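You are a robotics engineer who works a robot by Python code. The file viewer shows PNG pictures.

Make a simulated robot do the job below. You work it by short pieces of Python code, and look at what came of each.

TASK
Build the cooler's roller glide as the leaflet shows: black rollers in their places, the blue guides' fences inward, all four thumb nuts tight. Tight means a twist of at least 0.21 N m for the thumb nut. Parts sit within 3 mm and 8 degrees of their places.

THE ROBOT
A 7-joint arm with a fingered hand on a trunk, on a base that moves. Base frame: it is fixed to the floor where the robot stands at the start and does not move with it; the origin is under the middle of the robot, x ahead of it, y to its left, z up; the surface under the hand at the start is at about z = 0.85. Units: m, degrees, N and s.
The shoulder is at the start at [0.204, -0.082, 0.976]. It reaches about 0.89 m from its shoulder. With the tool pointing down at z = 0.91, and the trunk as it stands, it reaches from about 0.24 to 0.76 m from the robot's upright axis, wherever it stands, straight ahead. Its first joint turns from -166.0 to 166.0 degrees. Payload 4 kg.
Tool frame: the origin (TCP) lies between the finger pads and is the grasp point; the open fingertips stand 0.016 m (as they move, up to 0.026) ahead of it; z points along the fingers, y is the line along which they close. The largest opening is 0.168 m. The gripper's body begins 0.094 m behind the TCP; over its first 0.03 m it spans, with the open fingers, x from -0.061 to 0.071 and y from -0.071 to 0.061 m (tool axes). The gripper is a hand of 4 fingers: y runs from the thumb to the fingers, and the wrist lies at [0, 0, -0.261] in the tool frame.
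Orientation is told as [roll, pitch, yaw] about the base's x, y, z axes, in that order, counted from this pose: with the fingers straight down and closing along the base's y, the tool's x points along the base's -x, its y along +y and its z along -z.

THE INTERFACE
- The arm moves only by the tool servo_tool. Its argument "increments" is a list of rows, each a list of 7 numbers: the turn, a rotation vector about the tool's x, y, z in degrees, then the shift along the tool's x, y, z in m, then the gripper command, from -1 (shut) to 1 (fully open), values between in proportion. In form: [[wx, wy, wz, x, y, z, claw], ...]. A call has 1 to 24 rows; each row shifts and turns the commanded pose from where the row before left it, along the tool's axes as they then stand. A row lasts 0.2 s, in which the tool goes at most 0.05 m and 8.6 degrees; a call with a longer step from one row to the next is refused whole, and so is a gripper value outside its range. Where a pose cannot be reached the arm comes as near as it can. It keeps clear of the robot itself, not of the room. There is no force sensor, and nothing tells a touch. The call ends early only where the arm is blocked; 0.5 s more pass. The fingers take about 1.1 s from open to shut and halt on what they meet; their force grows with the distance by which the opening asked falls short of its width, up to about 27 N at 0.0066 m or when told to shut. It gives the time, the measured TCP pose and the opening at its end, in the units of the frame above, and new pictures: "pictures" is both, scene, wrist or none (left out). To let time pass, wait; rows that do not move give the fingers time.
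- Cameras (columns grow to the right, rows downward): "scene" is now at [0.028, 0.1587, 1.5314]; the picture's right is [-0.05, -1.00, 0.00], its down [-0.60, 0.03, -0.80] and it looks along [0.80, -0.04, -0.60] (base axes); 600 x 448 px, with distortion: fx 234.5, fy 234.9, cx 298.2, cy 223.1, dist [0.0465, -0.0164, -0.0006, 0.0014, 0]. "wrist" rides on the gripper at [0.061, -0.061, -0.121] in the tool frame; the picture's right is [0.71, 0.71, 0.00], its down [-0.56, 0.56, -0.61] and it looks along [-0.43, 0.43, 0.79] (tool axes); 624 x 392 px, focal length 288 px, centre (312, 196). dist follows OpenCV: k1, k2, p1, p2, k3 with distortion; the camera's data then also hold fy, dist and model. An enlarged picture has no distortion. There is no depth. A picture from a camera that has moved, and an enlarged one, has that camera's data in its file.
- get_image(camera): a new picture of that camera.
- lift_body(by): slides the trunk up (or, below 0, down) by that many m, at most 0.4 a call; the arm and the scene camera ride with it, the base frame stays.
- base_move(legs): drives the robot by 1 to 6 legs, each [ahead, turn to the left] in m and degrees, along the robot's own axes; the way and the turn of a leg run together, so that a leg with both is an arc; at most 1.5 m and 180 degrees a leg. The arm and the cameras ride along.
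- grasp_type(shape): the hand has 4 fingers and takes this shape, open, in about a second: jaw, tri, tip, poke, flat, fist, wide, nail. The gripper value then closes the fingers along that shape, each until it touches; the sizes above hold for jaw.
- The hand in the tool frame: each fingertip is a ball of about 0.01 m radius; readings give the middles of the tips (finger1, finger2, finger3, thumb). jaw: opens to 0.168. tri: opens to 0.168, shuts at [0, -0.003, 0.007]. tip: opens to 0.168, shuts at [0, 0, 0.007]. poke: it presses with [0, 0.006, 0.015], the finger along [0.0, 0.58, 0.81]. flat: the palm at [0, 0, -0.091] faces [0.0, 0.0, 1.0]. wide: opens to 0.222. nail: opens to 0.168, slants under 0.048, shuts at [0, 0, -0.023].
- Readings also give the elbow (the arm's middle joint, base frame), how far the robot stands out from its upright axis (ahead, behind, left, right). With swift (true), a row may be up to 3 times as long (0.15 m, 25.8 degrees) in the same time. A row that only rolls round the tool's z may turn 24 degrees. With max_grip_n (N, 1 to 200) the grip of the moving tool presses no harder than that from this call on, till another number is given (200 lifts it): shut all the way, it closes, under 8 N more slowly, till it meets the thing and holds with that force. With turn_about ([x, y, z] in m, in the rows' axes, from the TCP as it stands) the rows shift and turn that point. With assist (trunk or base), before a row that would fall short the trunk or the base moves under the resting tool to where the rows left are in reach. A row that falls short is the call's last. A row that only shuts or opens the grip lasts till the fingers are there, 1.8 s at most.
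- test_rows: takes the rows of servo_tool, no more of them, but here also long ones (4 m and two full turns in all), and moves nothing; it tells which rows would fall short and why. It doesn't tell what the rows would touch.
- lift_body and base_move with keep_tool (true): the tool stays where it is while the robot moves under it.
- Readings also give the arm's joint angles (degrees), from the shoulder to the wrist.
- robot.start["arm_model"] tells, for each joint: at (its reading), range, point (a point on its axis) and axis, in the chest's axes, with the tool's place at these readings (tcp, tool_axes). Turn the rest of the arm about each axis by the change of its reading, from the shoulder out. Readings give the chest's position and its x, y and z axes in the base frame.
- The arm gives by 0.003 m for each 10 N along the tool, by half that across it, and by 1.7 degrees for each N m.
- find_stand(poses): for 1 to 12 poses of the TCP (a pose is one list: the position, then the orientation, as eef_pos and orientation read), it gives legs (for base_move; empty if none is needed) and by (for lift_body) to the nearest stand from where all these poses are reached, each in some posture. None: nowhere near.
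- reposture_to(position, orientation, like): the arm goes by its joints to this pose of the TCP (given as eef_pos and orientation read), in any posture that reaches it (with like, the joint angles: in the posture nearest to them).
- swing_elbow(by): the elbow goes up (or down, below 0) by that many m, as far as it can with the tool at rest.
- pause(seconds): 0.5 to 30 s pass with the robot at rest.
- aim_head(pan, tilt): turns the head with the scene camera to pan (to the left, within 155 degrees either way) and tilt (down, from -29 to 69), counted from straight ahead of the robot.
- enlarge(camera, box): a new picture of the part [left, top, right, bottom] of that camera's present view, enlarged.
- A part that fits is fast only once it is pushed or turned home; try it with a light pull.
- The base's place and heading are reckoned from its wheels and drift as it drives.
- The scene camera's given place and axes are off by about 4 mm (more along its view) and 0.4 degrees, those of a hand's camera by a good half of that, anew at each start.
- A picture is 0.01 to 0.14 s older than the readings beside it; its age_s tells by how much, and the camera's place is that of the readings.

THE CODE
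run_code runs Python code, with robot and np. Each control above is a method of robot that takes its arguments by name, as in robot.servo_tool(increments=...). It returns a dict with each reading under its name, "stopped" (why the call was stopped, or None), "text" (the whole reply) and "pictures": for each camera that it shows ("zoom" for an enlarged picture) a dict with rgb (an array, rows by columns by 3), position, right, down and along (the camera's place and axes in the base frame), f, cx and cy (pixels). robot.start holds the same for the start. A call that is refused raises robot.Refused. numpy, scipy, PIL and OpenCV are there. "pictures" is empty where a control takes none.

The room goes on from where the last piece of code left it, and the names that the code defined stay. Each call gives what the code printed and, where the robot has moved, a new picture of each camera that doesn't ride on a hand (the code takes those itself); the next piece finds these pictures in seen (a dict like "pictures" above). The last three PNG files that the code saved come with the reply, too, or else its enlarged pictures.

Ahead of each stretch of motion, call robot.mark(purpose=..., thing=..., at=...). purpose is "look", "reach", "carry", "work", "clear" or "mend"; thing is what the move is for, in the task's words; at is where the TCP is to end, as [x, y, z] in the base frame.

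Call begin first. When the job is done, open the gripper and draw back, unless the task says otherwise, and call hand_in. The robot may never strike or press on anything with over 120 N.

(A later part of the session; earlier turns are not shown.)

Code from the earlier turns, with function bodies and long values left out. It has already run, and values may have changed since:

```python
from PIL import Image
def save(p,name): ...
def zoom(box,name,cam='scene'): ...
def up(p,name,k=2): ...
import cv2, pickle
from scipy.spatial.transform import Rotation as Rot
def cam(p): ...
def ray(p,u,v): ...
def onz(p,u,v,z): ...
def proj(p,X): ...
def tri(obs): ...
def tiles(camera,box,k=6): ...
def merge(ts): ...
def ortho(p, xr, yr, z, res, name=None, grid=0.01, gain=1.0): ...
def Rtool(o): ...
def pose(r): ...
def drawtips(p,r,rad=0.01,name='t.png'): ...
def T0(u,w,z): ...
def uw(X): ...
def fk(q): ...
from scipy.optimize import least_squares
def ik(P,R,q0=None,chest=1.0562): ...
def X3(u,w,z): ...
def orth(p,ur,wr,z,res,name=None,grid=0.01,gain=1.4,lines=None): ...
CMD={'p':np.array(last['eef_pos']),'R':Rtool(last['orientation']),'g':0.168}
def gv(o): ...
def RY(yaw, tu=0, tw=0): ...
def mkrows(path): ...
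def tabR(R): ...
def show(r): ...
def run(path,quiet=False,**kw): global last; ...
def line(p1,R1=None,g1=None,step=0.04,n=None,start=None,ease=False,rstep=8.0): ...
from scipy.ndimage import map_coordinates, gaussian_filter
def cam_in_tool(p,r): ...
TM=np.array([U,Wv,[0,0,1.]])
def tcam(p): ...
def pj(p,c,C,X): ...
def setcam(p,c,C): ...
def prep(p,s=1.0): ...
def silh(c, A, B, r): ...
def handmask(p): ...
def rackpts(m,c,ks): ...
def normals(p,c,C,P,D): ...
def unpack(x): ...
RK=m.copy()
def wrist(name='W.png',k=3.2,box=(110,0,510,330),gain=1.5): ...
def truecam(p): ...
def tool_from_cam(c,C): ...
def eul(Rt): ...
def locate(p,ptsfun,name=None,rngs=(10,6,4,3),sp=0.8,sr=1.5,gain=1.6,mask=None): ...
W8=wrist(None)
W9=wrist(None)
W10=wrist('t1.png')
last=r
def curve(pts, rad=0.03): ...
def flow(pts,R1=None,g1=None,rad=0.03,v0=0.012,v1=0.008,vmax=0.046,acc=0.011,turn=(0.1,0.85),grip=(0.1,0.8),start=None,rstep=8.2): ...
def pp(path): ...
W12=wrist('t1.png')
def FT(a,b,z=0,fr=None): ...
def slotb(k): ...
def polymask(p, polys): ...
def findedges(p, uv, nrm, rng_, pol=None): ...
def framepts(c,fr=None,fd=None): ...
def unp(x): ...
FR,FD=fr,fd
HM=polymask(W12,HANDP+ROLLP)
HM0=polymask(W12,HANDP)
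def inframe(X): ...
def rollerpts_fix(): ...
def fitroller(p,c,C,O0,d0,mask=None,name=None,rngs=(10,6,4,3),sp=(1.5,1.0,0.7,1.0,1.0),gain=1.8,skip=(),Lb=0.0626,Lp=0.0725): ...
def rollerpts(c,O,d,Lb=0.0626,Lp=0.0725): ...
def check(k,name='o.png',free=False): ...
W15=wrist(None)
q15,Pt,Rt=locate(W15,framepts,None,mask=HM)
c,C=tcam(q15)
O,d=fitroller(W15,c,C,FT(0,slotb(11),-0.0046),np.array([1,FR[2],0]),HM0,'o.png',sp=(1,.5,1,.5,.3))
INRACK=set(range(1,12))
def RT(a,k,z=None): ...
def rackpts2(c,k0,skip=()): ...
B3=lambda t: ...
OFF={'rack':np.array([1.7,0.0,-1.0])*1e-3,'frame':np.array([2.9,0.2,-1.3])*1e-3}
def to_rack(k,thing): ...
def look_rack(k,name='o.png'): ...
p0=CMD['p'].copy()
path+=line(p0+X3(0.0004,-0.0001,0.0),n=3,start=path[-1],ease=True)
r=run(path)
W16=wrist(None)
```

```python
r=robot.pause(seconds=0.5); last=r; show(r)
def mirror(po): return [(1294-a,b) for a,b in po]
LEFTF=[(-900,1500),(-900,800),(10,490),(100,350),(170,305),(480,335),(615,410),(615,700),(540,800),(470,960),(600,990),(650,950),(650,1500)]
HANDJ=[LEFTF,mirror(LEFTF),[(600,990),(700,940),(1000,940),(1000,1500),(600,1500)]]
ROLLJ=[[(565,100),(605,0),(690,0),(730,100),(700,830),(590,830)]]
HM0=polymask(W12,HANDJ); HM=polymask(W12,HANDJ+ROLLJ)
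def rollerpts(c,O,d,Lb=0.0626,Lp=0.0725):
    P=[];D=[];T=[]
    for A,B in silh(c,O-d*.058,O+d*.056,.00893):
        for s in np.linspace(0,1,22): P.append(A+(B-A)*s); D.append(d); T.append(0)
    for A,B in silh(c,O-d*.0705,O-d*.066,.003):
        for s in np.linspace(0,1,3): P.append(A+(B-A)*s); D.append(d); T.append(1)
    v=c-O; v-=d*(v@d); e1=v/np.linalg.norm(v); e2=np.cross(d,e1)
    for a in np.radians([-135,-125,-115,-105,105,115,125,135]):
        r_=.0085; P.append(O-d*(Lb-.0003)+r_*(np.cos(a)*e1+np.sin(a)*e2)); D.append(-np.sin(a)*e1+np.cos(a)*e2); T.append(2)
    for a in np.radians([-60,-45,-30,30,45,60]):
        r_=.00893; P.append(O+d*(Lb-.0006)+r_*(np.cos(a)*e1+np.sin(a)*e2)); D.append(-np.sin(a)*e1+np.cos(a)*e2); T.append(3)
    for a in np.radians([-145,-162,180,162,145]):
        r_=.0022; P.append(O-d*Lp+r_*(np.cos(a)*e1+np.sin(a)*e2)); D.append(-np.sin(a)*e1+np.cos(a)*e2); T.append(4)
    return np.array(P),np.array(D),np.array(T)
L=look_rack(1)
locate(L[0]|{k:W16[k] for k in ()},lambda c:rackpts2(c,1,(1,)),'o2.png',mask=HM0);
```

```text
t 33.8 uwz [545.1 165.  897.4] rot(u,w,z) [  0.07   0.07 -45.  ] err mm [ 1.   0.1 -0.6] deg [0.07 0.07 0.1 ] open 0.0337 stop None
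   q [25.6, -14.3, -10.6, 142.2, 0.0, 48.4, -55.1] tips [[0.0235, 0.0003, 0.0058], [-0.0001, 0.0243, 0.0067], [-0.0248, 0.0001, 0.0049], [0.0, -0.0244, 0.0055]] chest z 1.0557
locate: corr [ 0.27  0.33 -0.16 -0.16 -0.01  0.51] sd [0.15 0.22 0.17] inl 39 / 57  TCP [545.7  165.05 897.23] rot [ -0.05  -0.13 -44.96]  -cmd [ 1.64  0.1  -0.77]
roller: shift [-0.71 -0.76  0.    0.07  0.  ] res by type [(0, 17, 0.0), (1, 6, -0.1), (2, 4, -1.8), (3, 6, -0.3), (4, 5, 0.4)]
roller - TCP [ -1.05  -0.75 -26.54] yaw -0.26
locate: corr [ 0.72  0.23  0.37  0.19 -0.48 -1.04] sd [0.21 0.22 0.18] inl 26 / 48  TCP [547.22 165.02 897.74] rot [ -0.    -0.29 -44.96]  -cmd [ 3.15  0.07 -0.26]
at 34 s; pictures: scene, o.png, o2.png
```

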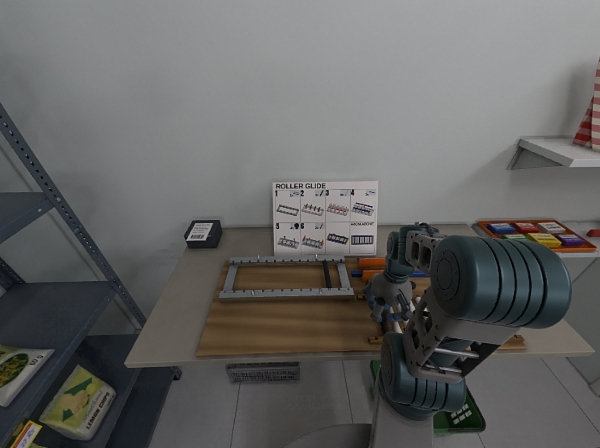

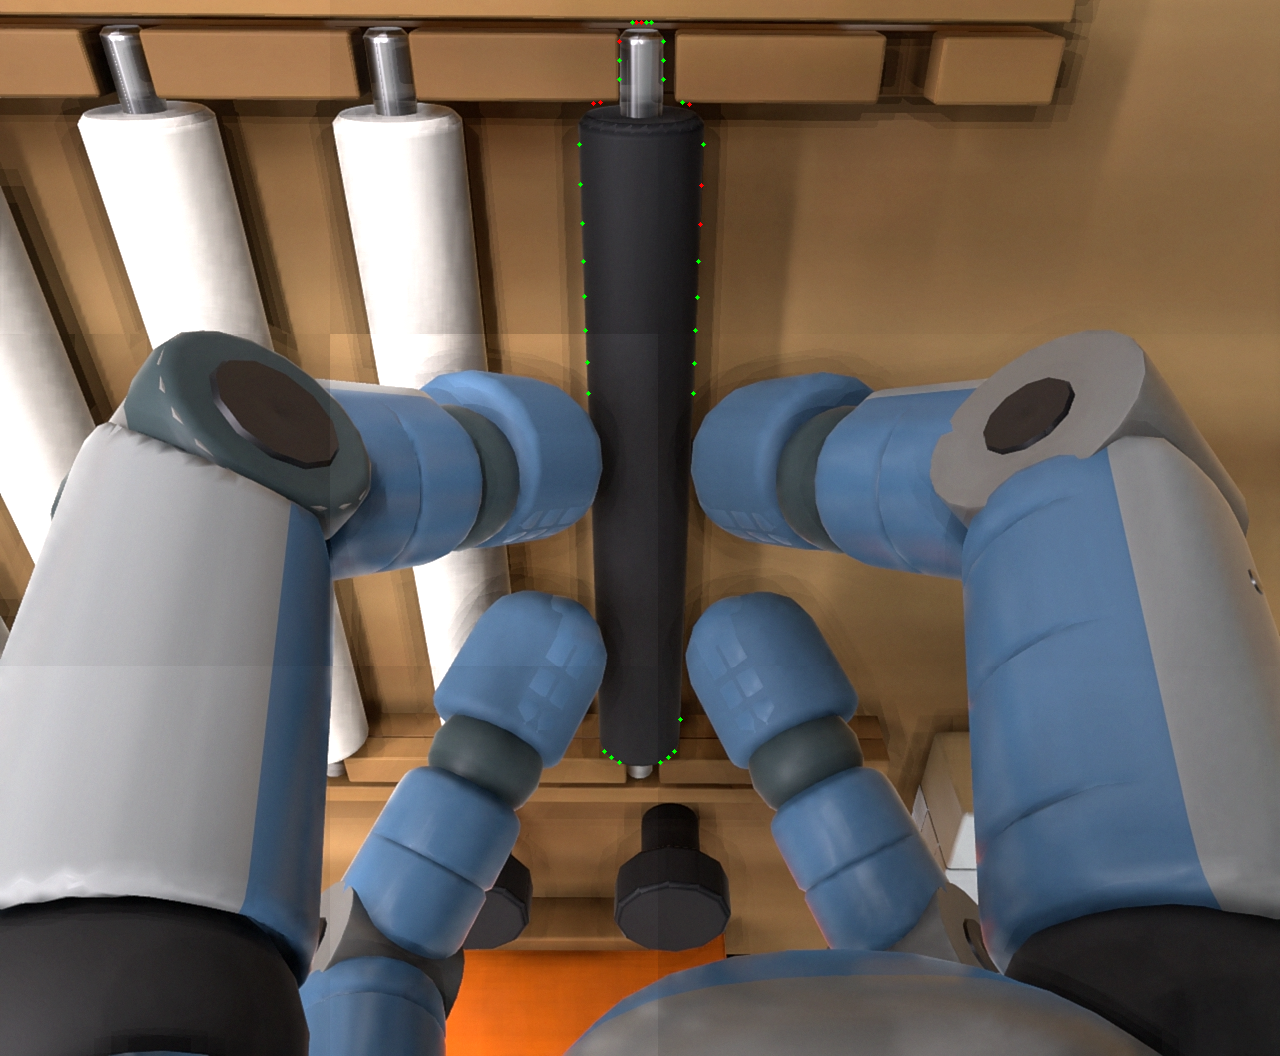

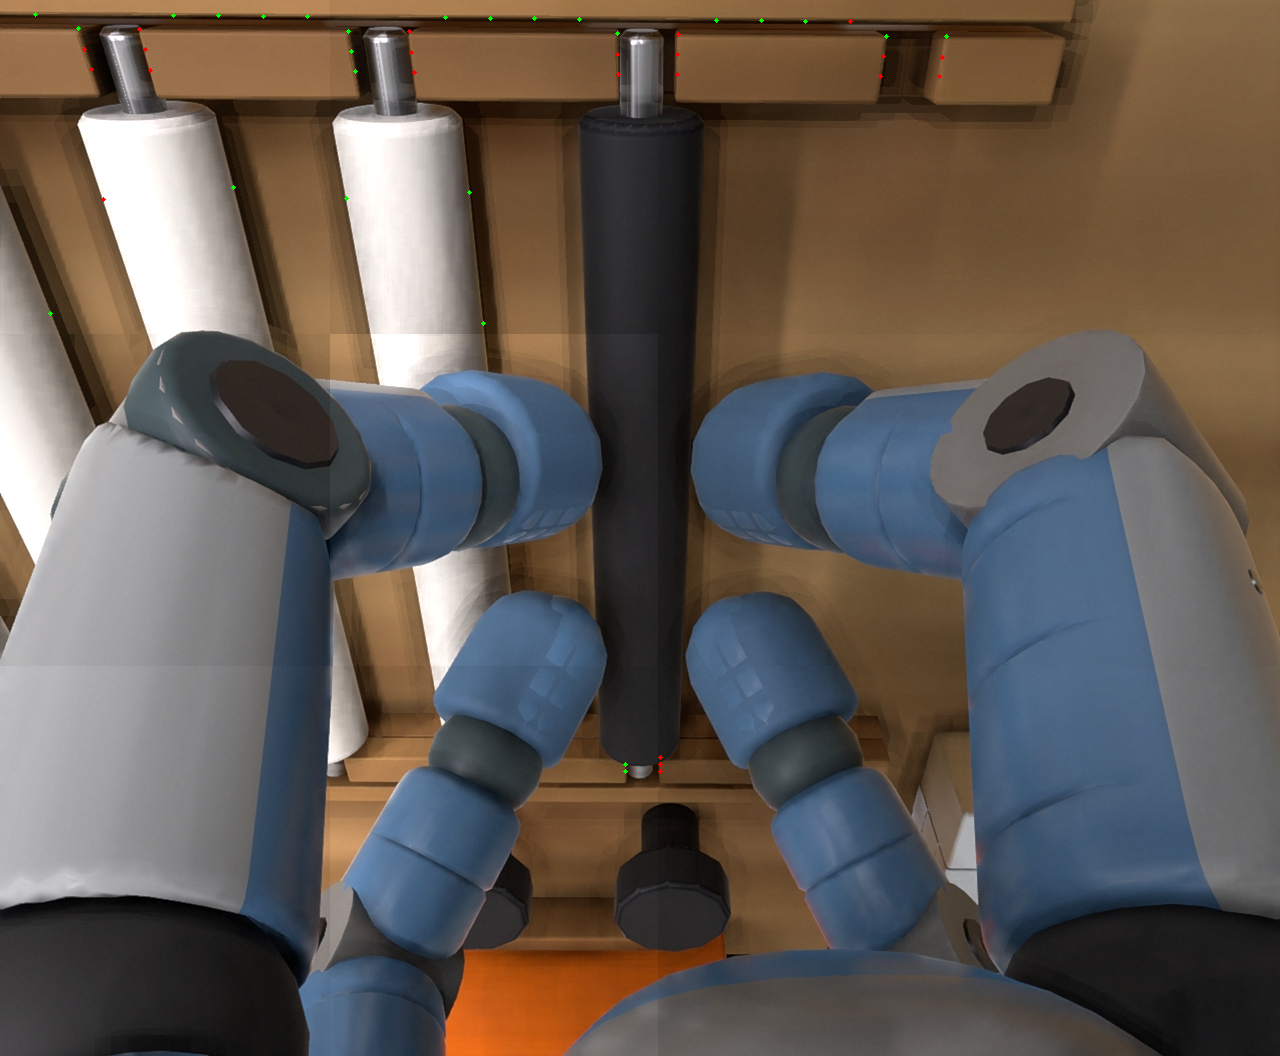

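```python
def findedges(p,uv,nrm,rng_,pol=None):
    # pol: 0 any step, 1 step in blue against red, 2 dark line, +3/-3 brighter along +/- normal
    g=prep(p); H,Wd=g.shape[:2]
    s=np.arange(-rng_-1,rng_+1.01,0.5); t=np.stack([-nrm[:,1],nrm[:,0]],-1)
    def pr(sh):
        prof=0
        for o in (-3,-1.5,0,1.5,3):
            Q=uv[:,None,:]+nrm[:,None,:]*(s[None,:,None]+sh)+t[:,None,:]*o
            prof=prof+np.stack([map_coordinates(g[...,k],[Q[...,1],Q[...,0]],order=1,mode='nearest') for k in range(3)],-1)/5
        return prof
    prof=pr(0); d=prof[:,2:]-prof[:,:-2]; m=np.linalg.norm(d,axis=-1)/1.732
    if pol is not None:
        m=np.where(pol[:,None]==1,np.abs(d[...,2]-d[...,0]),m)
        m=np.where(np.abs(pol[:,None])==3,np.maximum(0,d.mean(-1)*np.sign(pol[:,None])),m)
        if (pol==2).any():
            k=3.5*p['f']/920; L=prof.mean(-1); a_,b_=pr(k).mean(-1),pr(-k).mean(-1); rid=(np.minimum(a_,b_)*.5+(a_+b_)*.25-L)[:,1:-1]
            m=np.where(pol[:,None]==2,np.maximum(rid,0)*.5,m)
    i=np.clip(m[:,1:-1].argmax(1)+1,1,m.shape[1]-2); k=np.arange(len(uv))
    a,b,c=m[k,i-1],m[k,i],m[k,i+1]; den=a-2*b+c
    off=s[1:-1][i]+0.5*np.where(den<-1e-9,0.5*(a-c)/np.minimum(den,-1e-9),0).clip(-1,1)
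    ok=(b>0.02)&(b>=a)&(b>=c)&(uv[:,0]>rng_+4)&(uv[:,0]<Wd-rng_-4)&(uv[:,1]>rng_+4)&(uv[:,1]<H-rng_-4)
    return uv+nrm*off[:,None],ok,b
def polar(p,c,C,P,n,Bv,K=None):
    s=np.sign(((pj(p,c,C,P+Bv*1e-3)-pj(p,c,C,P))*n).sum(1))*3
    return np.where(np.abs(Bv).sum(1)>0,s,0 if K is None else K).astype(int)
def locate(p,ptsfun,name=None,rngs=(12,7,4,3),sp=1.0,sr=1.5,gain=1.6,mask=None):
    c0,C0=truecam(p); x=np.zeros(6)
    cc=lambda x:(c0+x[:3]*1e-3,Rot.from_rotvec(x[3:]*1e-3).as_matrix()@C0)
    for rng_ in rngs:
        c,C=cc(x); o=ptsfun(c); P,D=o[:2]; pol=o[2] if len(o)>2 else None
        uv,n=normals(p,c,C,P,D)
        if len(o)>3: pol=polar(p,c,C,P,n,o[3],pol)
        e,ok,b=findedges(p,uv,n,rng_,pol)
        if mask is not None: ok&=mask(uv)
        sg=max(0.7,rng_/4)
        def f(x):
            c,C=cc(x); d=((pj(p,c,C,P)-e)*n).sum(1)[ok]/sg
            return np.r_[np.sign(d)*np.sqrt(np.log1p(d*d))*0.7,x[:3]/sp,x[3:]/sr]
        s=least_squares(f,x,max_nfev=30); x=s.x
    c,C=cc(x); q=pj(p,c,C,P); good=ok&(np.abs(((q-e)*n).sum(1))<1.3)
    Pt,Rt=tool_from_cam(c,C)
    sd=np.sqrt(np.diag(np.linalg.inv(s.jac.T@s.jac)))
    print('locate: corr',np.round(x,2),'sd',np.round(sd[:3],2),'inl',good.sum(),'/',ok.sum(),' TCP',np.round(Pt*1000,2),'rot',np.round(eul(Rt),2),' -cmd',np.round((Pt-TM@CMD['p'])*1000,2))
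    out=setcam(p,c,C); out['dots']=[(a,g_) for a,g_,o_ in zip(q,good,ok) if o_ and np.abs(a).max()<5000]
    if name: drawdots(out,name,gain)
    return out,Pt,Rt
def drawdots(p,name,gain=1.6):
    im=np.clip(p['rgb']*gain,0,255).astype(np.uint8).copy()
    for a,g_ in p['dots']: cv2.circle(im,tuple(np.round(a).astype(int)),2,(0,255,0) if g_ else (255,0,0),-1)
    Image.fromarray(im).save(name)
def segs2(S):
    P=[];D=[];K=[];Bv=[]
    for A,B,n,k,b in S:
        A=np.asarray(A,float);B=np.asarray(B,float)
        for s in np.linspace(0,1,n): P.append(A+(B-A)*s); D.append((B-A)/np.linalg.norm(B-A)); K.append(k); Bv.append(b)
    return np.array(P),np.array(D),np.array(K),np.array(Bv,float)
Z3=(0,0,0)
def rackpts2(c,k0,skip=()):
    uc,w0,yaw,zr,za,pitch,rad,a1,a2,a4,hs=RK; hs=0.0036
    Rz=Rot.from_rotvec([0,0,yaw]).as_matrix(); O=np.array([uc,w0,0]); S=[]
    T=lambda *x:O+Rz@np.array(x)
    for k in range(max(0,k0-5),min(12,k0+6)):
        w=-k*pitch
        if k in INRACK and k not in skip:
            for A,B in silh(c,T(-0.055,w,za),T(0.05,w,za),0.00893): S.append((A,B,8,0,Z3))
        for sg in (1,-1):
            if k<11:
                S.append((T(sg*a2,w-0.007,zr),T(sg*a2,w-pitch+0.007,zr),5,0,(-sg,0,0)))
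                S.append((T(sg*a4,w,zr),T(sg*a4,w-pitch+0.004,zr),4,0,(-sg,0,0)))
            for e in (1,-1): S.append((T(sg*.0662,w+e*hs,zr),T(sg*.0708,w+e*hs,zr),3,0,(0,e,0)))
    return segs2(S)
def rollerpts(c,O,d,Lb=0.0626,Lp=0.0725,white=False):
    P=[];D=[];T=[];Bv=[]
    for A,B in silh(c,O-d*.058,O+d*.056,.00893):
        for s in np.linspace(0,1,22): P.append(A+(B-A)*s); D.append(d); T.append(0); Bv.append(Z3)
    for A,B in silh(c,O-d*.0705,O-d*.066,.003):
        for s in np.linspace(0,1,3): P.append(A+(B-A)*s); D.append(d); T.append(1); Bv.append(Z3)
    v=c-O; v-=d*(v@d); e1=v/np.linalg.norm(v); e2=np.cross(d,e1); sg=1 if white else -1
    for a in np.radians([-140,-130,-120,-110,110,120,130,140]):
        r_=.0083; P.append(O-d*Lb+r_*(np.cos(a)*e1+np.sin(a)*e2)); D.append(-np.sin(a)*e1+np.cos(a)*e2); T.append(2); Bv.append(d*sg)
    for a in np.radians([-60,-45,-30,30,45,60]):
        r_=.00893; P.append(O+d*(Lb-.0008)+r_*(np.cos(a)*e1+np.sin(a)*e2)); D.append(-np.sin(a)*e1+np.cos(a)*e2); T.append(3); Bv.append(-d*sg)
    for a in np.radians([-145,-162,180,162,145]):
        r_=.0022; P.append(O-d*Lp+r_*(np.cos(a)*e1+np.sin(a)*e2)); D.append(-np.sin(a)*e1+np.cos(a)*e2); T.append(4); Bv.append(d)
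    return np.array(P),np.array(D),np.array(T),np.array(Bv,float)
def fitroller(p,c,C,O0,d0,mask=None,name=None,rngs=(10,6,4,3),sp=(1.5,1.0,0.7,1.0,1.0),gain=1.6,skip=(),white=False):
    x=np.zeros(5); sp=np.array(sp)
    def od(x):
        d=d0+np.array([0,x[3],x[4]])/63; return O0+x[:3]*1e-3,d/np.linalg.norm(d)
    for rng_ in rngs:
        P,D,T,Bv=rollerpts(c,*od(x),white=white); uv,n=normals(p,c,C,P,D); e,ok,b=findedges(p,uv,n,rng_,polar(p,c,C,P,n,Bv))
        if mask: ok&=mask(uv)
        for k in skip: ok&=T!=k
        sg=max(.7,rng_/4)
        def f(x):
            d=((pj(p,c,C,rollerpts(c,*od(x))[0])-e)*n).sum(1)[ok]/sg
            return np.r_[np.sign(d)*np.sqrt(np.log1p(d*d))*0.7,x/sp]
        s=least_squares(f,x,max_nfev=30); x=s.x
    O,d=od(x); q=pj(p,c,C,rollerpts(c,O,d)[0]); res=((q-e)*n).sum(1)
    print('roller: shift',np.round(x,2),'res',[(k,int((ok&(T==k)).sum()),round(float(np.median(res[ok&(T==k)])),1)) for k in range(5) if (ok&(T==k)).any()])
    if name:
        o=dict(p); o['dots']=list(p.get('dots',[]))+[(a,abs(r_)<1.3) for a,r_,o_ in zip(q,res,ok) if o_]; drawdots(o,name,gain)
    return O,d
LEFTF=[(-900,1500),(-900,800),(30,500),(110,370),(190,320),(500,360),(610,420),(615,700),(545,800),(480,960),(600,990),(650,950),(650,1500)]
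HANDJ=[LEFTF,mirror(LEFTF),[(600,990),(700,940),(1000,940),(1000,1500),(600,1500)]]
HM0=polymask(W12,HANDJ); HM=polymask(W12,HANDJ+ROLLJ)
BLACK={0,1,6,8}
def look_rack(k,name='o.png'):
    p=wrist(None); q,Pt,Rt=locate(p,lambda c:rackpts2(c,k,(k-1,k,k+1)),None,mask=HM0); c,C=tcam(q)
    O,d=fitroller(q,c,C,RT(0,k),np.array([1,RK[2],0]),HM0,name,rngs=(8,4,3),sp=(.7,1,.02,.7,.02),white=k not in BLACK)
    print('roller - TCP',np.round((O-Pt)*1000,2),'yaw',round(np.degrees(d[1]),2))
    return q,Pt,Rt,O,d
L=look_rack(1,None)
q,Pt,Rt,O,d=L
dl=B3([0,O[1]-Pt[1],0]); p0=CMD['p']+dl; zc=0.8822-(Pt[2]-CMD['p'][2])
path=[(np.r_[p0[:2],z],CMD['R'],0.0372) for z in (0.892,0.886,zc)]
r=run(path,max_grip_n=10)
L=look_rack(1,'o.png')
r=run([(CMD['p'],CMD['R'],0.012)])
L=look_rack(1,'o2.png')
```

```text
locate: corr [ 0.24  0.3  -0.21 -0.1  -0.23  0.54] sd [0.14 0.22 0.15] inl 50 / 63  TCP [545.71 165.03 897.2 ] rot [ -0.04  -0.14 -44.96]  -cmd [ 1.64  0.08 -0.8 ]
roller: shift [-0.64 -0.79  0.    0.05  0.  ] res [(0, 17, -0.0), (1, 6, -0.1), (2, 7, -0.5), (3, 5, -0.5), (4, 5, -0.0)]
roller - TCP [ -0.98  -0.77 -26.5 ] yaw -0.28
t 34.9 uwz [545.3 165.8 881.7] rot(u,w,z) [ -0.07   0.07 -44.9 ] err mm [ 1.2  1.7 -1.3] deg [-0.07  0.07  0.2 ] open 0.0364 stop None
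   q [25.6, -14.2, -8.3, 143.6, -0.1, 44.7, -55.2] tips [[0.0284, -0.0001, 0.0068], [0.0002, 0.0285, 0.0065], [-0.0273, -0.0001, 0.0056], [-0.0002, -0.027, 0.0065]] chest z 1.0557
locate: corr [ 0.19  0.4   0.84 -0.07 -0.3   0.85] sd [0.11 0.19 0.13] inl 48 / 62  TCP [544.97 165.31 882.32] rot [  0.04  -0.06 -44.91]  -cmd [ 0.91  1.13 -0.68]
roller: shift [-0.35 -0.84 -0.    0.05 -0.  ] res [(0, 20, 0.1), (1, 6, -0.1), (2, 5, -0.1), (3, 6, 0.6), (4, 2, 3.5)]
roller - TCP [  0.05  -1.1  -11.63] yaw -0.28
t 35.6 uwz [544.8 164.6 881.3] rot(u,w,z) [ -0.   0. -45.] err mm [ 0.7  0.5 -1.7] deg [0.  0.  0.1] open 0.0263 stop None
   q [25.7, -14.2, -8.3, 143.6, 0.0, 44.6, -55.3] tips [[0.0218, -0.0001, 0.0057], [-0.0005, 0.0211, 0.0063], [-0.0209, 0.0003, 0.0059], [0.0002, -0.0214, 0.0062]] chest z 1.0557
locate: corr [ 0.43  0.82 -0.57 -0.67  0.56  1.54] sd [0.12 0.19 0.15] inl 49 / 63  TCP [544.91 164.01 882.21] rot [ -0.01  -0.06 -45.07]  -cmd [ 0.84 -0.17 -0.79]
roller: shift [-0.3  -0.56  0.   -0.09  0.  ] res [(0, 20, -0.1), (1, 6, -0.0), (2, 6, -0.6), (3, 6, -0.5)]
roller - TCP [  0.16   0.49 -11.52] yaw -0.4
at 36 s; pictures: scene, o.png, o2.png
```

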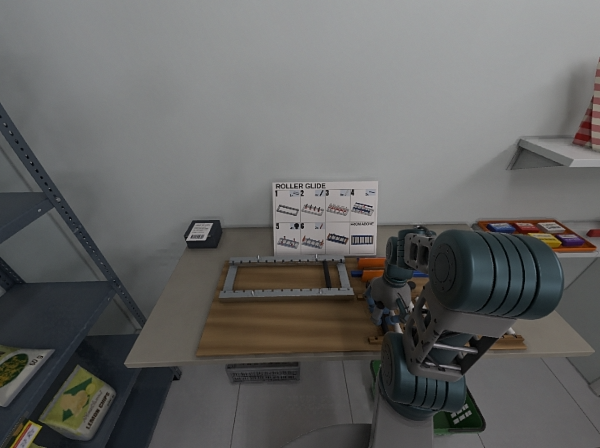

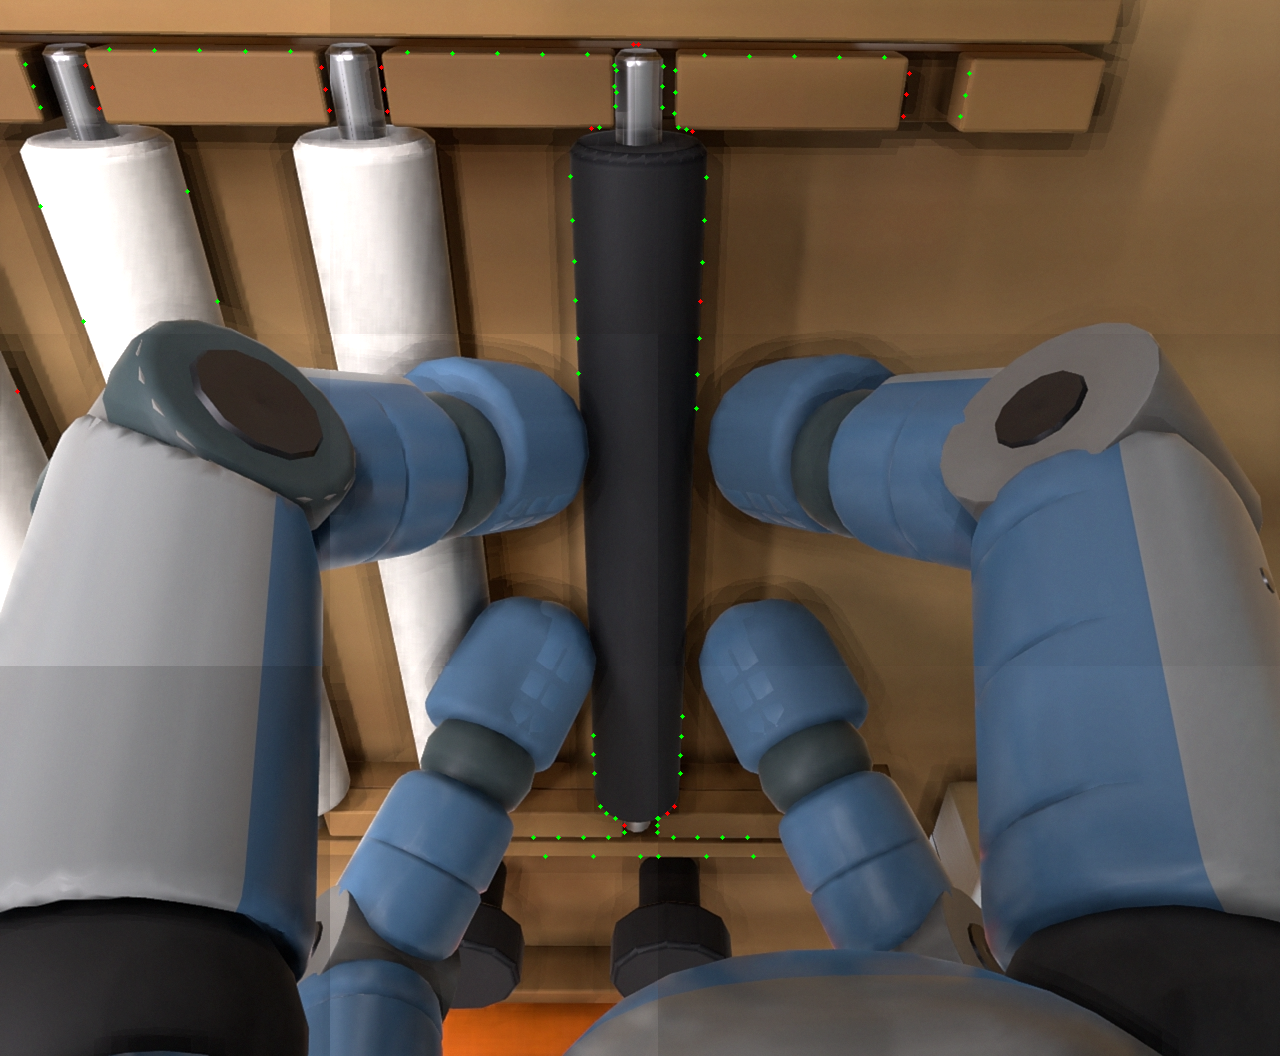

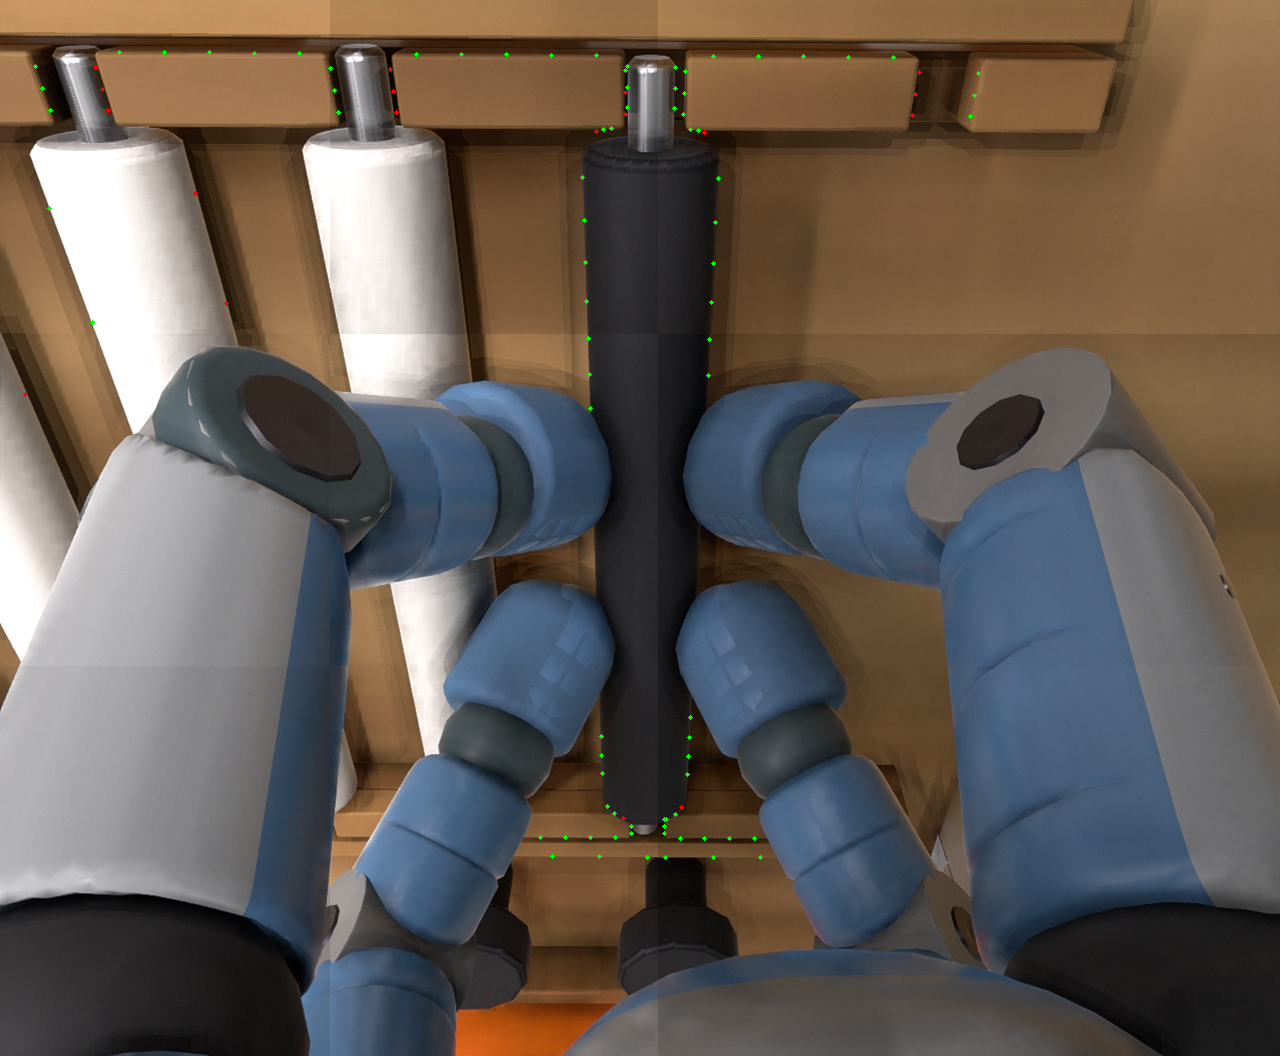

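```python
def fitroller(p,c,C,O0,d0,mask=None,name=None,rngs=(10,6,4,3),sp=(1.5,1.0,0.7,1.0,1.0),gain=1.6,skip=(2,),white=False,ax=12):
    x=np.zeros(5); sp=np.array(sp)
    def od(x):
        d=d0+np.array([0,x[3],x[4]])/63; return O0+x[:3]*1e-3,d/np.linalg.norm(d)
    for it,rng_ in enumerate(rngs):
        P,D,T,Bv=rollerpts(c,*od(x),white=white); uv,n=normals(p,c,C,P,D); pol=polar(p,c,C,P,n,Bv); e,ok,b=findedges(p,uv,n,rng_,pol)
        if it<=1 and ax:
            j=T==4; e[j],ok[j],_=findedges(p,uv[j],n[j],ax,pol[j]); ok&=T!=3
        if mask: ok&=mask(uv)
        for k in skip: ok&=T!=k
        sg=max(.7,rng_/4)*np.where((T==4)&(it<=1),3,1)[ok]
        def f(x):
            d=((pj(p,c,C,rollerpts(c,*od(x))[0])-e)*n).sum(1)[ok]/sg
            return np.r_[np.sign(d)*np.sqrt(np.log1p(d*d))*0.7,x/sp]
        s=least_squares(f,x,max_nfev=30); x=s.x
    O,d=od(x); q=pj(p,c,C,rollerpts(c,O,d)[0]); res=((q-e)*n).sum(1)
    print('roller: shift',np.round(x,2),'res',[(k,int((ok&(T==k)).sum()),round(float(np.median(res[ok&(T==k)])),1)) for k in range(5) if (ok&(T==k)).any()])
    if name:
        o=dict(p); o['dots']=list(p.get('dots',[]))+[(a,abs(r_)<1.3) for a,r_,o_ in zip(q,res,ok) if o_]; drawdots(o,name,gain)
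    return O,d
q,Pt,Rt,O,d=L; c,C=tcam(q)
O,d=fitroller(q,c,C,RT(0,1),np.array([1,RK[2],0]),HM0,None,rngs=(8,4,3,3),sp=(1.5,1,.02,.7,.02)); print((O-Pt)*1000)
HOLD=(Rt.T@(O-Pt),Rt.T@d); INRACK.discard(1); LG=L
robot.mark(purpose='carry',thing='black roller',at=[float(v) for v in B3(FT(0,slotb(8),0.007))])
p0=CMD['p'].copy()
r=run([(p0+[0,0,dz],CMD['R'],CMD['g']) for dz in (0.002,0.007,0.015,0.025)])
W17=wrist('t1.png')
```

```text
roller: shift [ 0.64 -0.55 -0.   -0.07 -0.  ] res [(0, 19, 0.0), (1, 6, -0.0), (3, 5, 1.4), (4, 5, 0.1)]
[  1.0987   0.4945 -11.5203]
t 36.9 uwz [544.1 164.3 906.6] rot(u,w,z) [ -0.   0. -45.] err mm [ 0.   0.2 -1.4] deg [0.  0.  0.1] open 0.0284 stop None
   q [25.8, -14.3, -12.3, 141.2, 0.0, 51.0, -55.3] tips [[0.0215, 0.0005, 0.0056], [-0.0005, 0.0211, 0.0063], [-0.0209, 0.0003, 0.0059], [-0.0005, -0.0205, 0.0051]] chest z 1.0557
at 37 s; pictures: scene, t1.png
```

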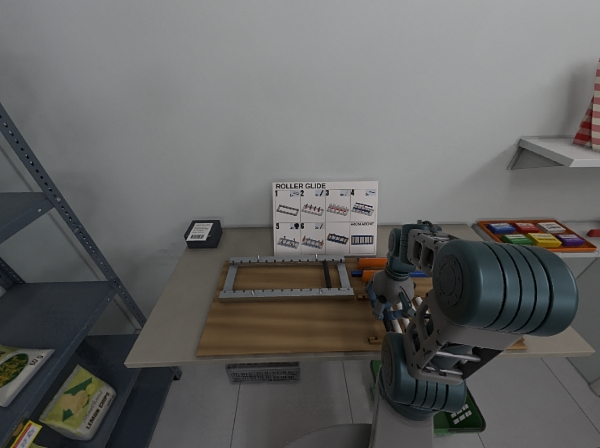

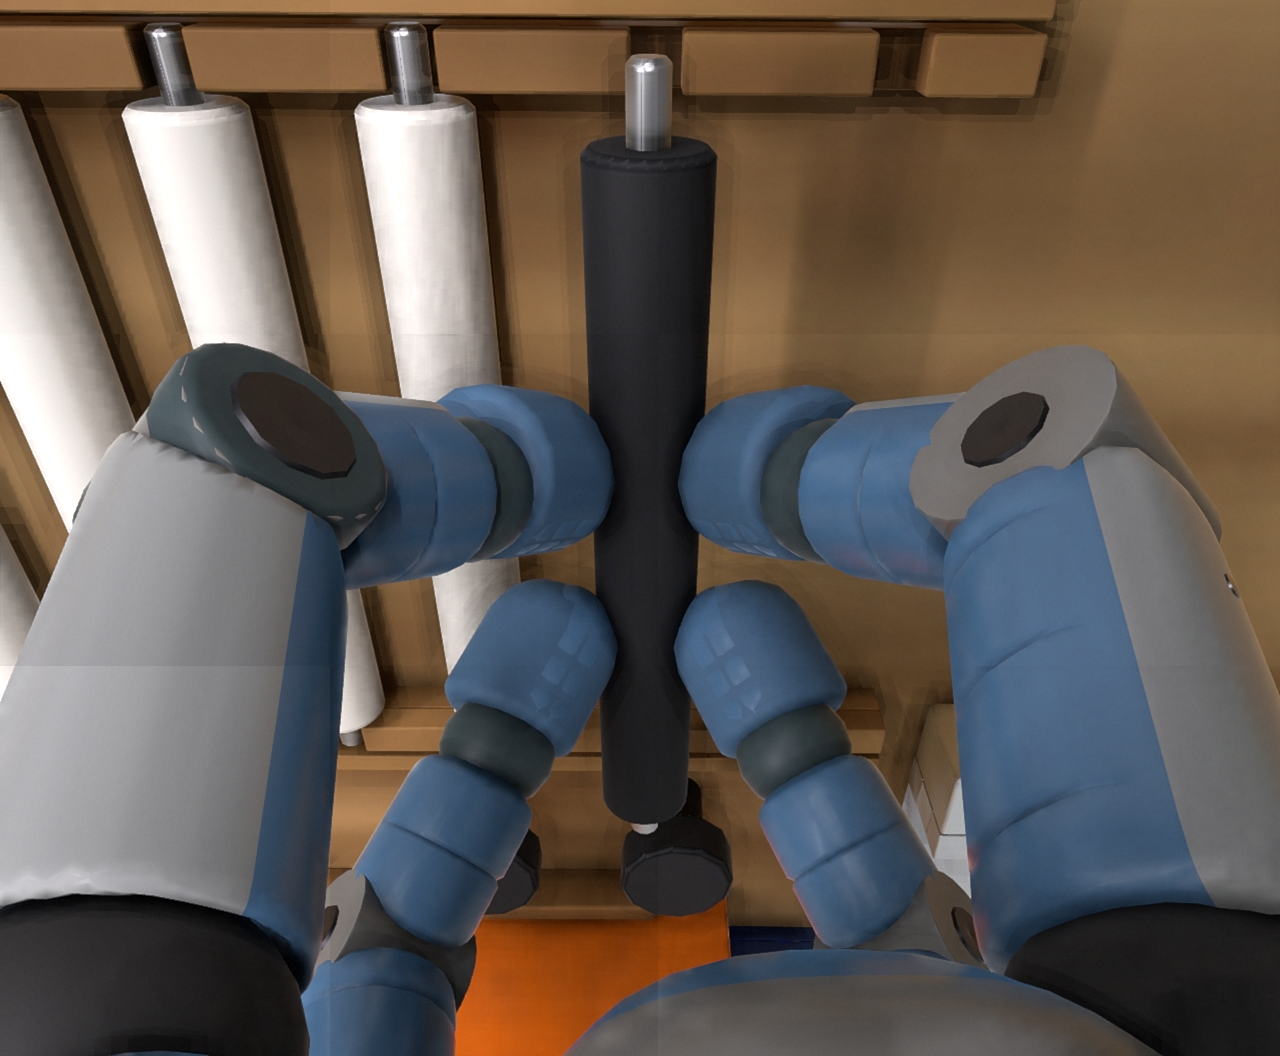

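```python
def framepts(c,fr=None,fd=None):
    fr=FR if fr is None else fr; a1,a3,hs,hl,pt,a2=FD if fd is None else fd; S=[]
    for sg in (1,-1):
        for k in range(1,13):
            b=(6.5-k)*pt
            for e in (1,-1): S.append(((sg*(a1+.002),b+e*hs,0),(sg*(a1+.007),b+e*hs,0),3,0,Z3))
        for k in range(0,13):
            b=(6-k)*pt
            S.append(((sg*a1,b-.005,0),(sg*a1,b+.005,0),3,1,Z3))
            S.append(((sg*a2,b-.009,0),(sg*a2,b+.009,0),5,2,Z3))
            S.append(((sg*a3,b-.011,0),(sg*a3,b+.011,0),3,0,Z3))
        for e in (1,-1): S.append(((sg*(a1+.011),e*hl,0),(sg*(a3-.003),e*hl,0),3,0,Z3))
    P,D,K,Bv=segs2(S); Rz=Rot.from_rotvec([0,0,fr[2]]).as_matrix()
    return P@Rz.T+[fr[0],fr[1],fr[3]],D@Rz.T,K
def check(k,name='o.png',white=False,free=False):
    p=wrist(None); q,Pt,Rt=locate(p,framepts,None,mask=HM); c,C=tcam(q)
    O,d=fitroller(q,c,C,Pt+Rt@HOLD[0],Rt@HOLD[1],HM0,name,rngs=(5,3,3,2.5),sp=(1.5,1,.7,1,1) if free else (.5,.5,.08,.5,.08),white=white,ax=5)
    sl=np.array([0,slotb(k),0]); e=inframe(O)-sl; n_,f_=inframe(O-d*.07)-sl,inframe(O+d*.07)-sl
    print('roller vs slot (a,b,z)',np.round(e*1000,2),'near b,z',np.round(n_[1:]*1000,2),'far b,z',np.round(f_[1:]*1000,2))
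    return q,Pt,e,np.degrees((f_[1]-n_[1])/.14)
OFF['frame']=np.array([2.0,0.2,-1.2])*1e-3
def to_slot(k,white=False,lift=False,yaw=-45.1):
    R1=RY(yaw); t=FT(0,slotb(k),0.0065)-(TM@R1)@HOLD[0]-OFF['frame']; tgt=B3(t)
    c0=CMD['p'].copy(); c0[2]=0.942; c1=tgt.copy(); c1[2]=0.942
    path=[]
    if lift: path=[(CMD['p']+[0,0,dz],CMD['R'],CMD['g']) for dz in (0.002,0.007)]
    path+=flow([c0,c1,tgt],R1,start=path[-1] if path else None,v0=0.012)
    txt=robot.test_rows(increments=mkrows(path))['text']
    if not txt.startswith('every row'): print(txt); raise RuntimeError
    run(path); return check(k,white=white)
Ck=to_slot(8)
```

```text
t 39.7 uwz [705.5 407.4 905.6] rot(u,w,z) [ -0.   0. -45.] err mm [ 1.3  0.  -0.2] deg [0.  0.  0.1] open 0.0275 stop None
   q [-2.9, -14.4, 20.8, 101.6, 0.0, 57.6, -26.5] tips [[0.0217, -0.0003, 0.0064], [0.0002, 0.0211, 0.0054], [-0.0211, -0.0005, 0.0051], [-0.0001, -0.0207, 0.0055]] chest z 1.0557
locate: corr [ 1.35  1.43 -0.84  0.69  0.02 -0.62] sd [0.13 0.21 0.09] inl 67 / 76  TCP [707.35 408.39 904.42] rot [ -0.06  -0.04 -45.  ]  -cmd [ 3.17  1.04 -1.38]
roller: shift [-0.18 -0.27 -0.02  0.22  0.01] res [(0, 19, -0.1), (1, 6, -0.0), (3, 6, 0.0), (4, 5, -0.1)]
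roller vs slot (a,b,z) [1.   0.57 6.31] near b,z [0.35 6.32] far b,z [0.79 6.29]
at 40 s; pictures: scene, o.png
```

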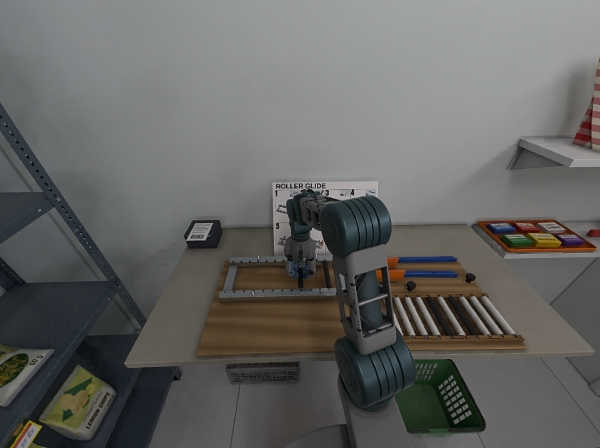

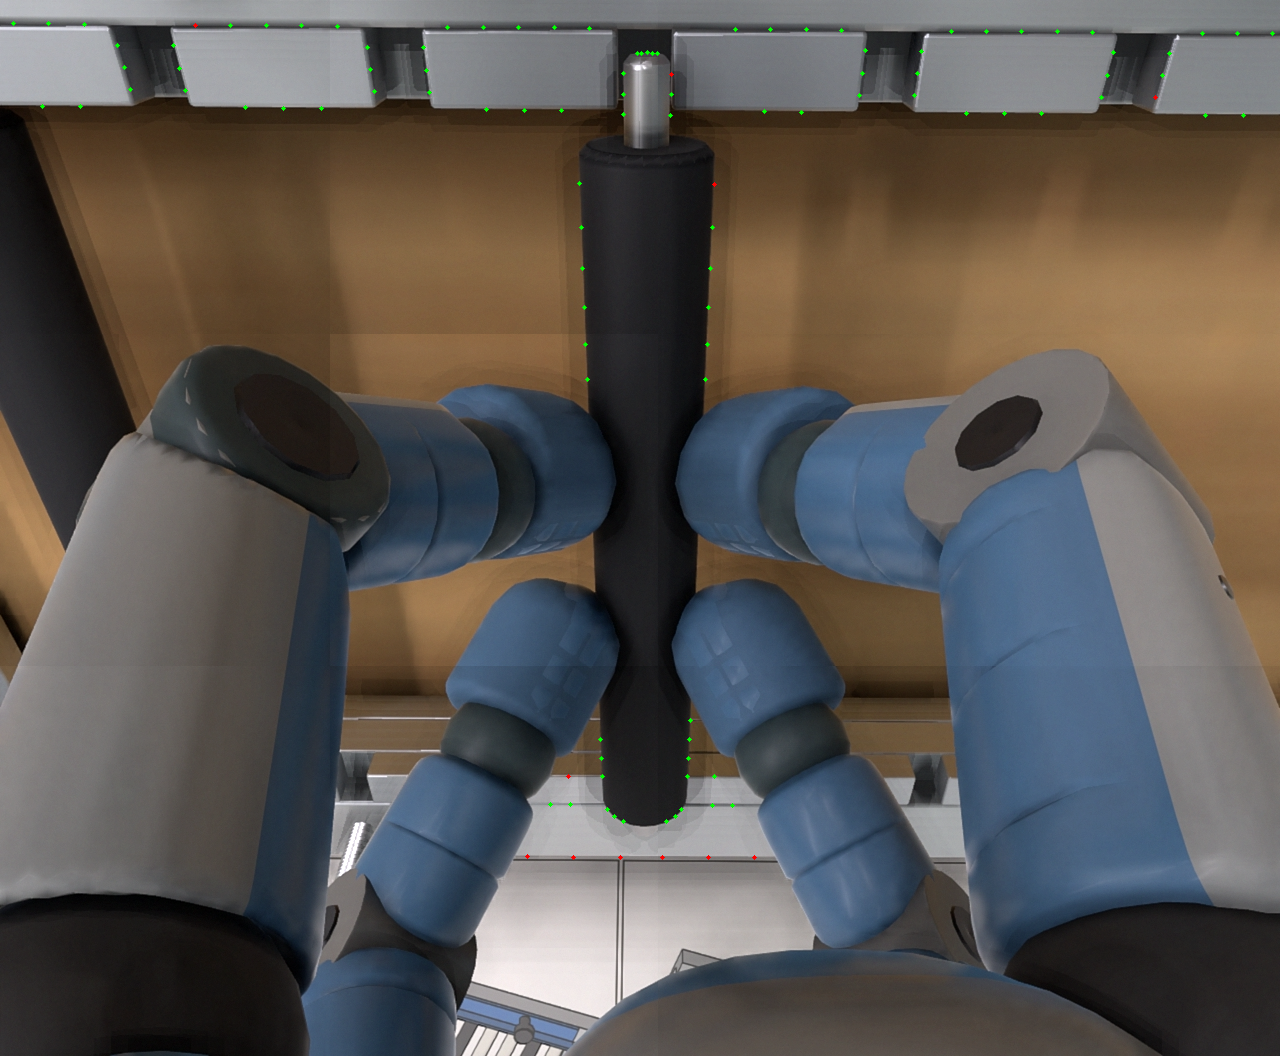

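```python
def seat(k,Ck,zf=-0.0042,white=False):
    q,Pt,e,yw=Ck
    p1=CMD['p']+B3([-e[0],-e[1],0]); R1=Rot.from_rotvec([0,0,-np.radians(yw)]).as_matrix()@CMD['R']
    dz=zf-e[2]; path=[(p1+[0,0,z],R1,CMD['g']) for z in (-0.001,-0.001+(dz+.001)*.35,-0.001+(dz+.001)*.75,dz)]
    run(path); return check(k,white=white,free=True)
Ck=seat(8,Ck)
```

```text
t 41.0 uwz [704.3 406.6 895.9] rot(u,w,z) [ -0.   0. -45.] err mm [ 1.1 -0.2  0.6] deg [0.   0.   0.28] open 0.0275 stop None
   q [-2.8, -14.5, 21.5, 102.8, 0.0, 55.7, -26.5] tips [[0.0217, -0.0003, 0.0064], [0.0002, 0.0211, 0.0054], [-0.0211, -0.0005, 0.0051], [-0.0001, -0.0207, 0.0055]] chest z 1.0558
locate: corr [ 0.95  0.12  0.35 -0.26 -0.02  0.51] sd [0.09 0.19 0.09] inl 77 / 81  TCP [705.94 407.21 894.68] rot [  0.01  -0.09 -45.02]  -cmd [ 2.77  0.42 -0.61]
roller: shift [-0.04 -0.29 -0.95  0.1  -0.37] res [(0, 19, -0.1), (1, 6, 0.2), (3, 6, 0.1), (4, 5, 0.1)]
roller vs slot (a,b,z) [-0.25 -0.63 -4.36] near b,z [-0.69 -3.98] far b,z [-0.58 -4.73]
at 41 s; pictures: scene, o.png
```

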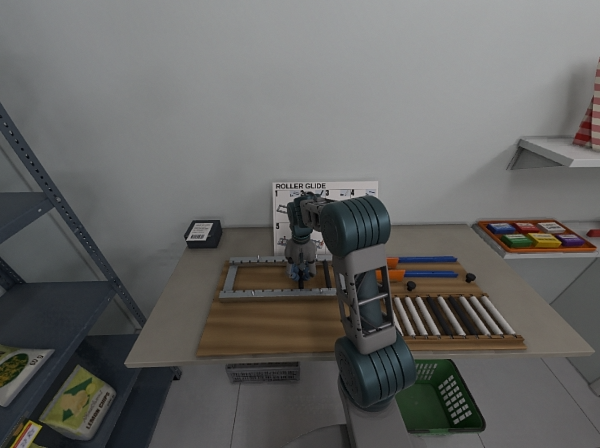

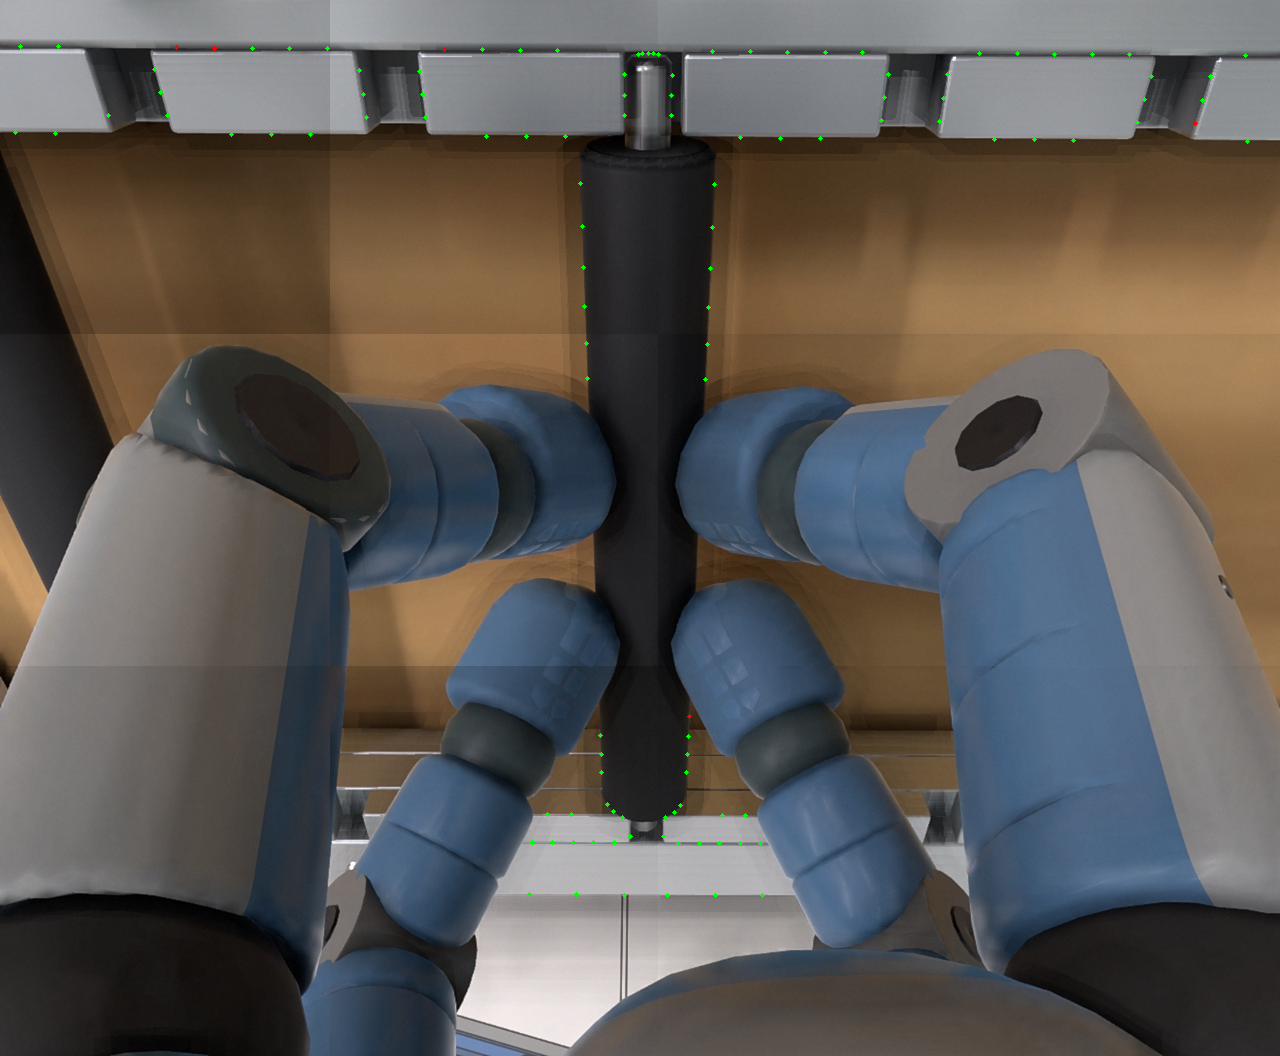

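```python
OFF['rack']=np.array([1.2,0.1,-0.8])*1e-3
def to_rack(k,thing,prev=None,g=0.035):
    path=[]
    if prev:
        robot.mark(purpose='clear',thing=prev,at=[float(v) for v in CMD['p']+[0,0,0.03]])
        run([(CMD['p'],CMD['R'],g)],quiet=True)
    t=RT(0,k,0.8975)-OFF['rack']; tgt=B3(t); c0=CMD['p'].copy(); c0[2]=0.945; c1=tgt.copy(); c1[2]=0.945
    robot.mark(purpose='reach',thing=thing,at=[float(v) for v in B3(RT(0,k,0.882))])
    path=flow([c0,c1,tgt],RY(-45.35),g)
    txt=robot.test_rows(increments=mkrows(path))['text']
    if not txt.startswith('every row'): print(txt); raise RuntimeError
    run(path); return look_rack(k)
def look_rack(k,name='o.png'):
    p=wrist(None); q,Pt,Rt=locate(p,lambda c:rackpts2(c,k,(k-1,k,k+1)),None,mask=HM0); c,C=tcam(q)
    O,d=fitroller(q,c,C,RT(0,k),np.array([1,RK[2],0]),HM0,name,rngs=(8,4,3,3),sp=(1,1,.02,.7,.02),white=k not in BLACK,ax=9)
    print('roller - TCP',np.round((O-Pt)*1000,2),'yaw',round(np.degrees(d[1]),2))
    return q,Pt,Rt,O,d
L=to_rack(6,'black roller','black roller')
```

```text
t 45.3 uwz [545.1 -12.5 897.7] rot(u,w,z) [  0.14   0.14 -45.4 ] err mm [ 1.9  0.1 -0.6] deg [ 0.14  0.14 -0.05] open 0.0342 stop None
   q [43.0, -6.7, 5.8, 124.2, -0.3, 50.2, -79.6] tips [[0.0271, 0.0002, 0.0077], [-0.0004, 0.0269, 0.0065], [-0.0275, -0.0007, 0.0067], [-0.0005, -0.0261, 0.0069]] chest z 1.0557
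locate: corr [ 0.34 -0.35  1.41 -1.18  0.75  0.17] sd [0.12 0.21 0.11] inl 64 / 80  TCP [544.86 -11.86 897.09] rot [  0.12   0.01 -45.45]  -cmd [ 1.69  0.71 -1.21]
roller: shift [ 0.93  0.1  -0.   -0.04  0.  ] res [(0, 19, -0.0), (1, 6, -0.3), (3, 1, 0.3), (4, 5, 0.1)]
roller - TCP [  0.44  -0.5  -26.4 ] yaw -0.36
at 45 s; pictures: scene, o.png
```

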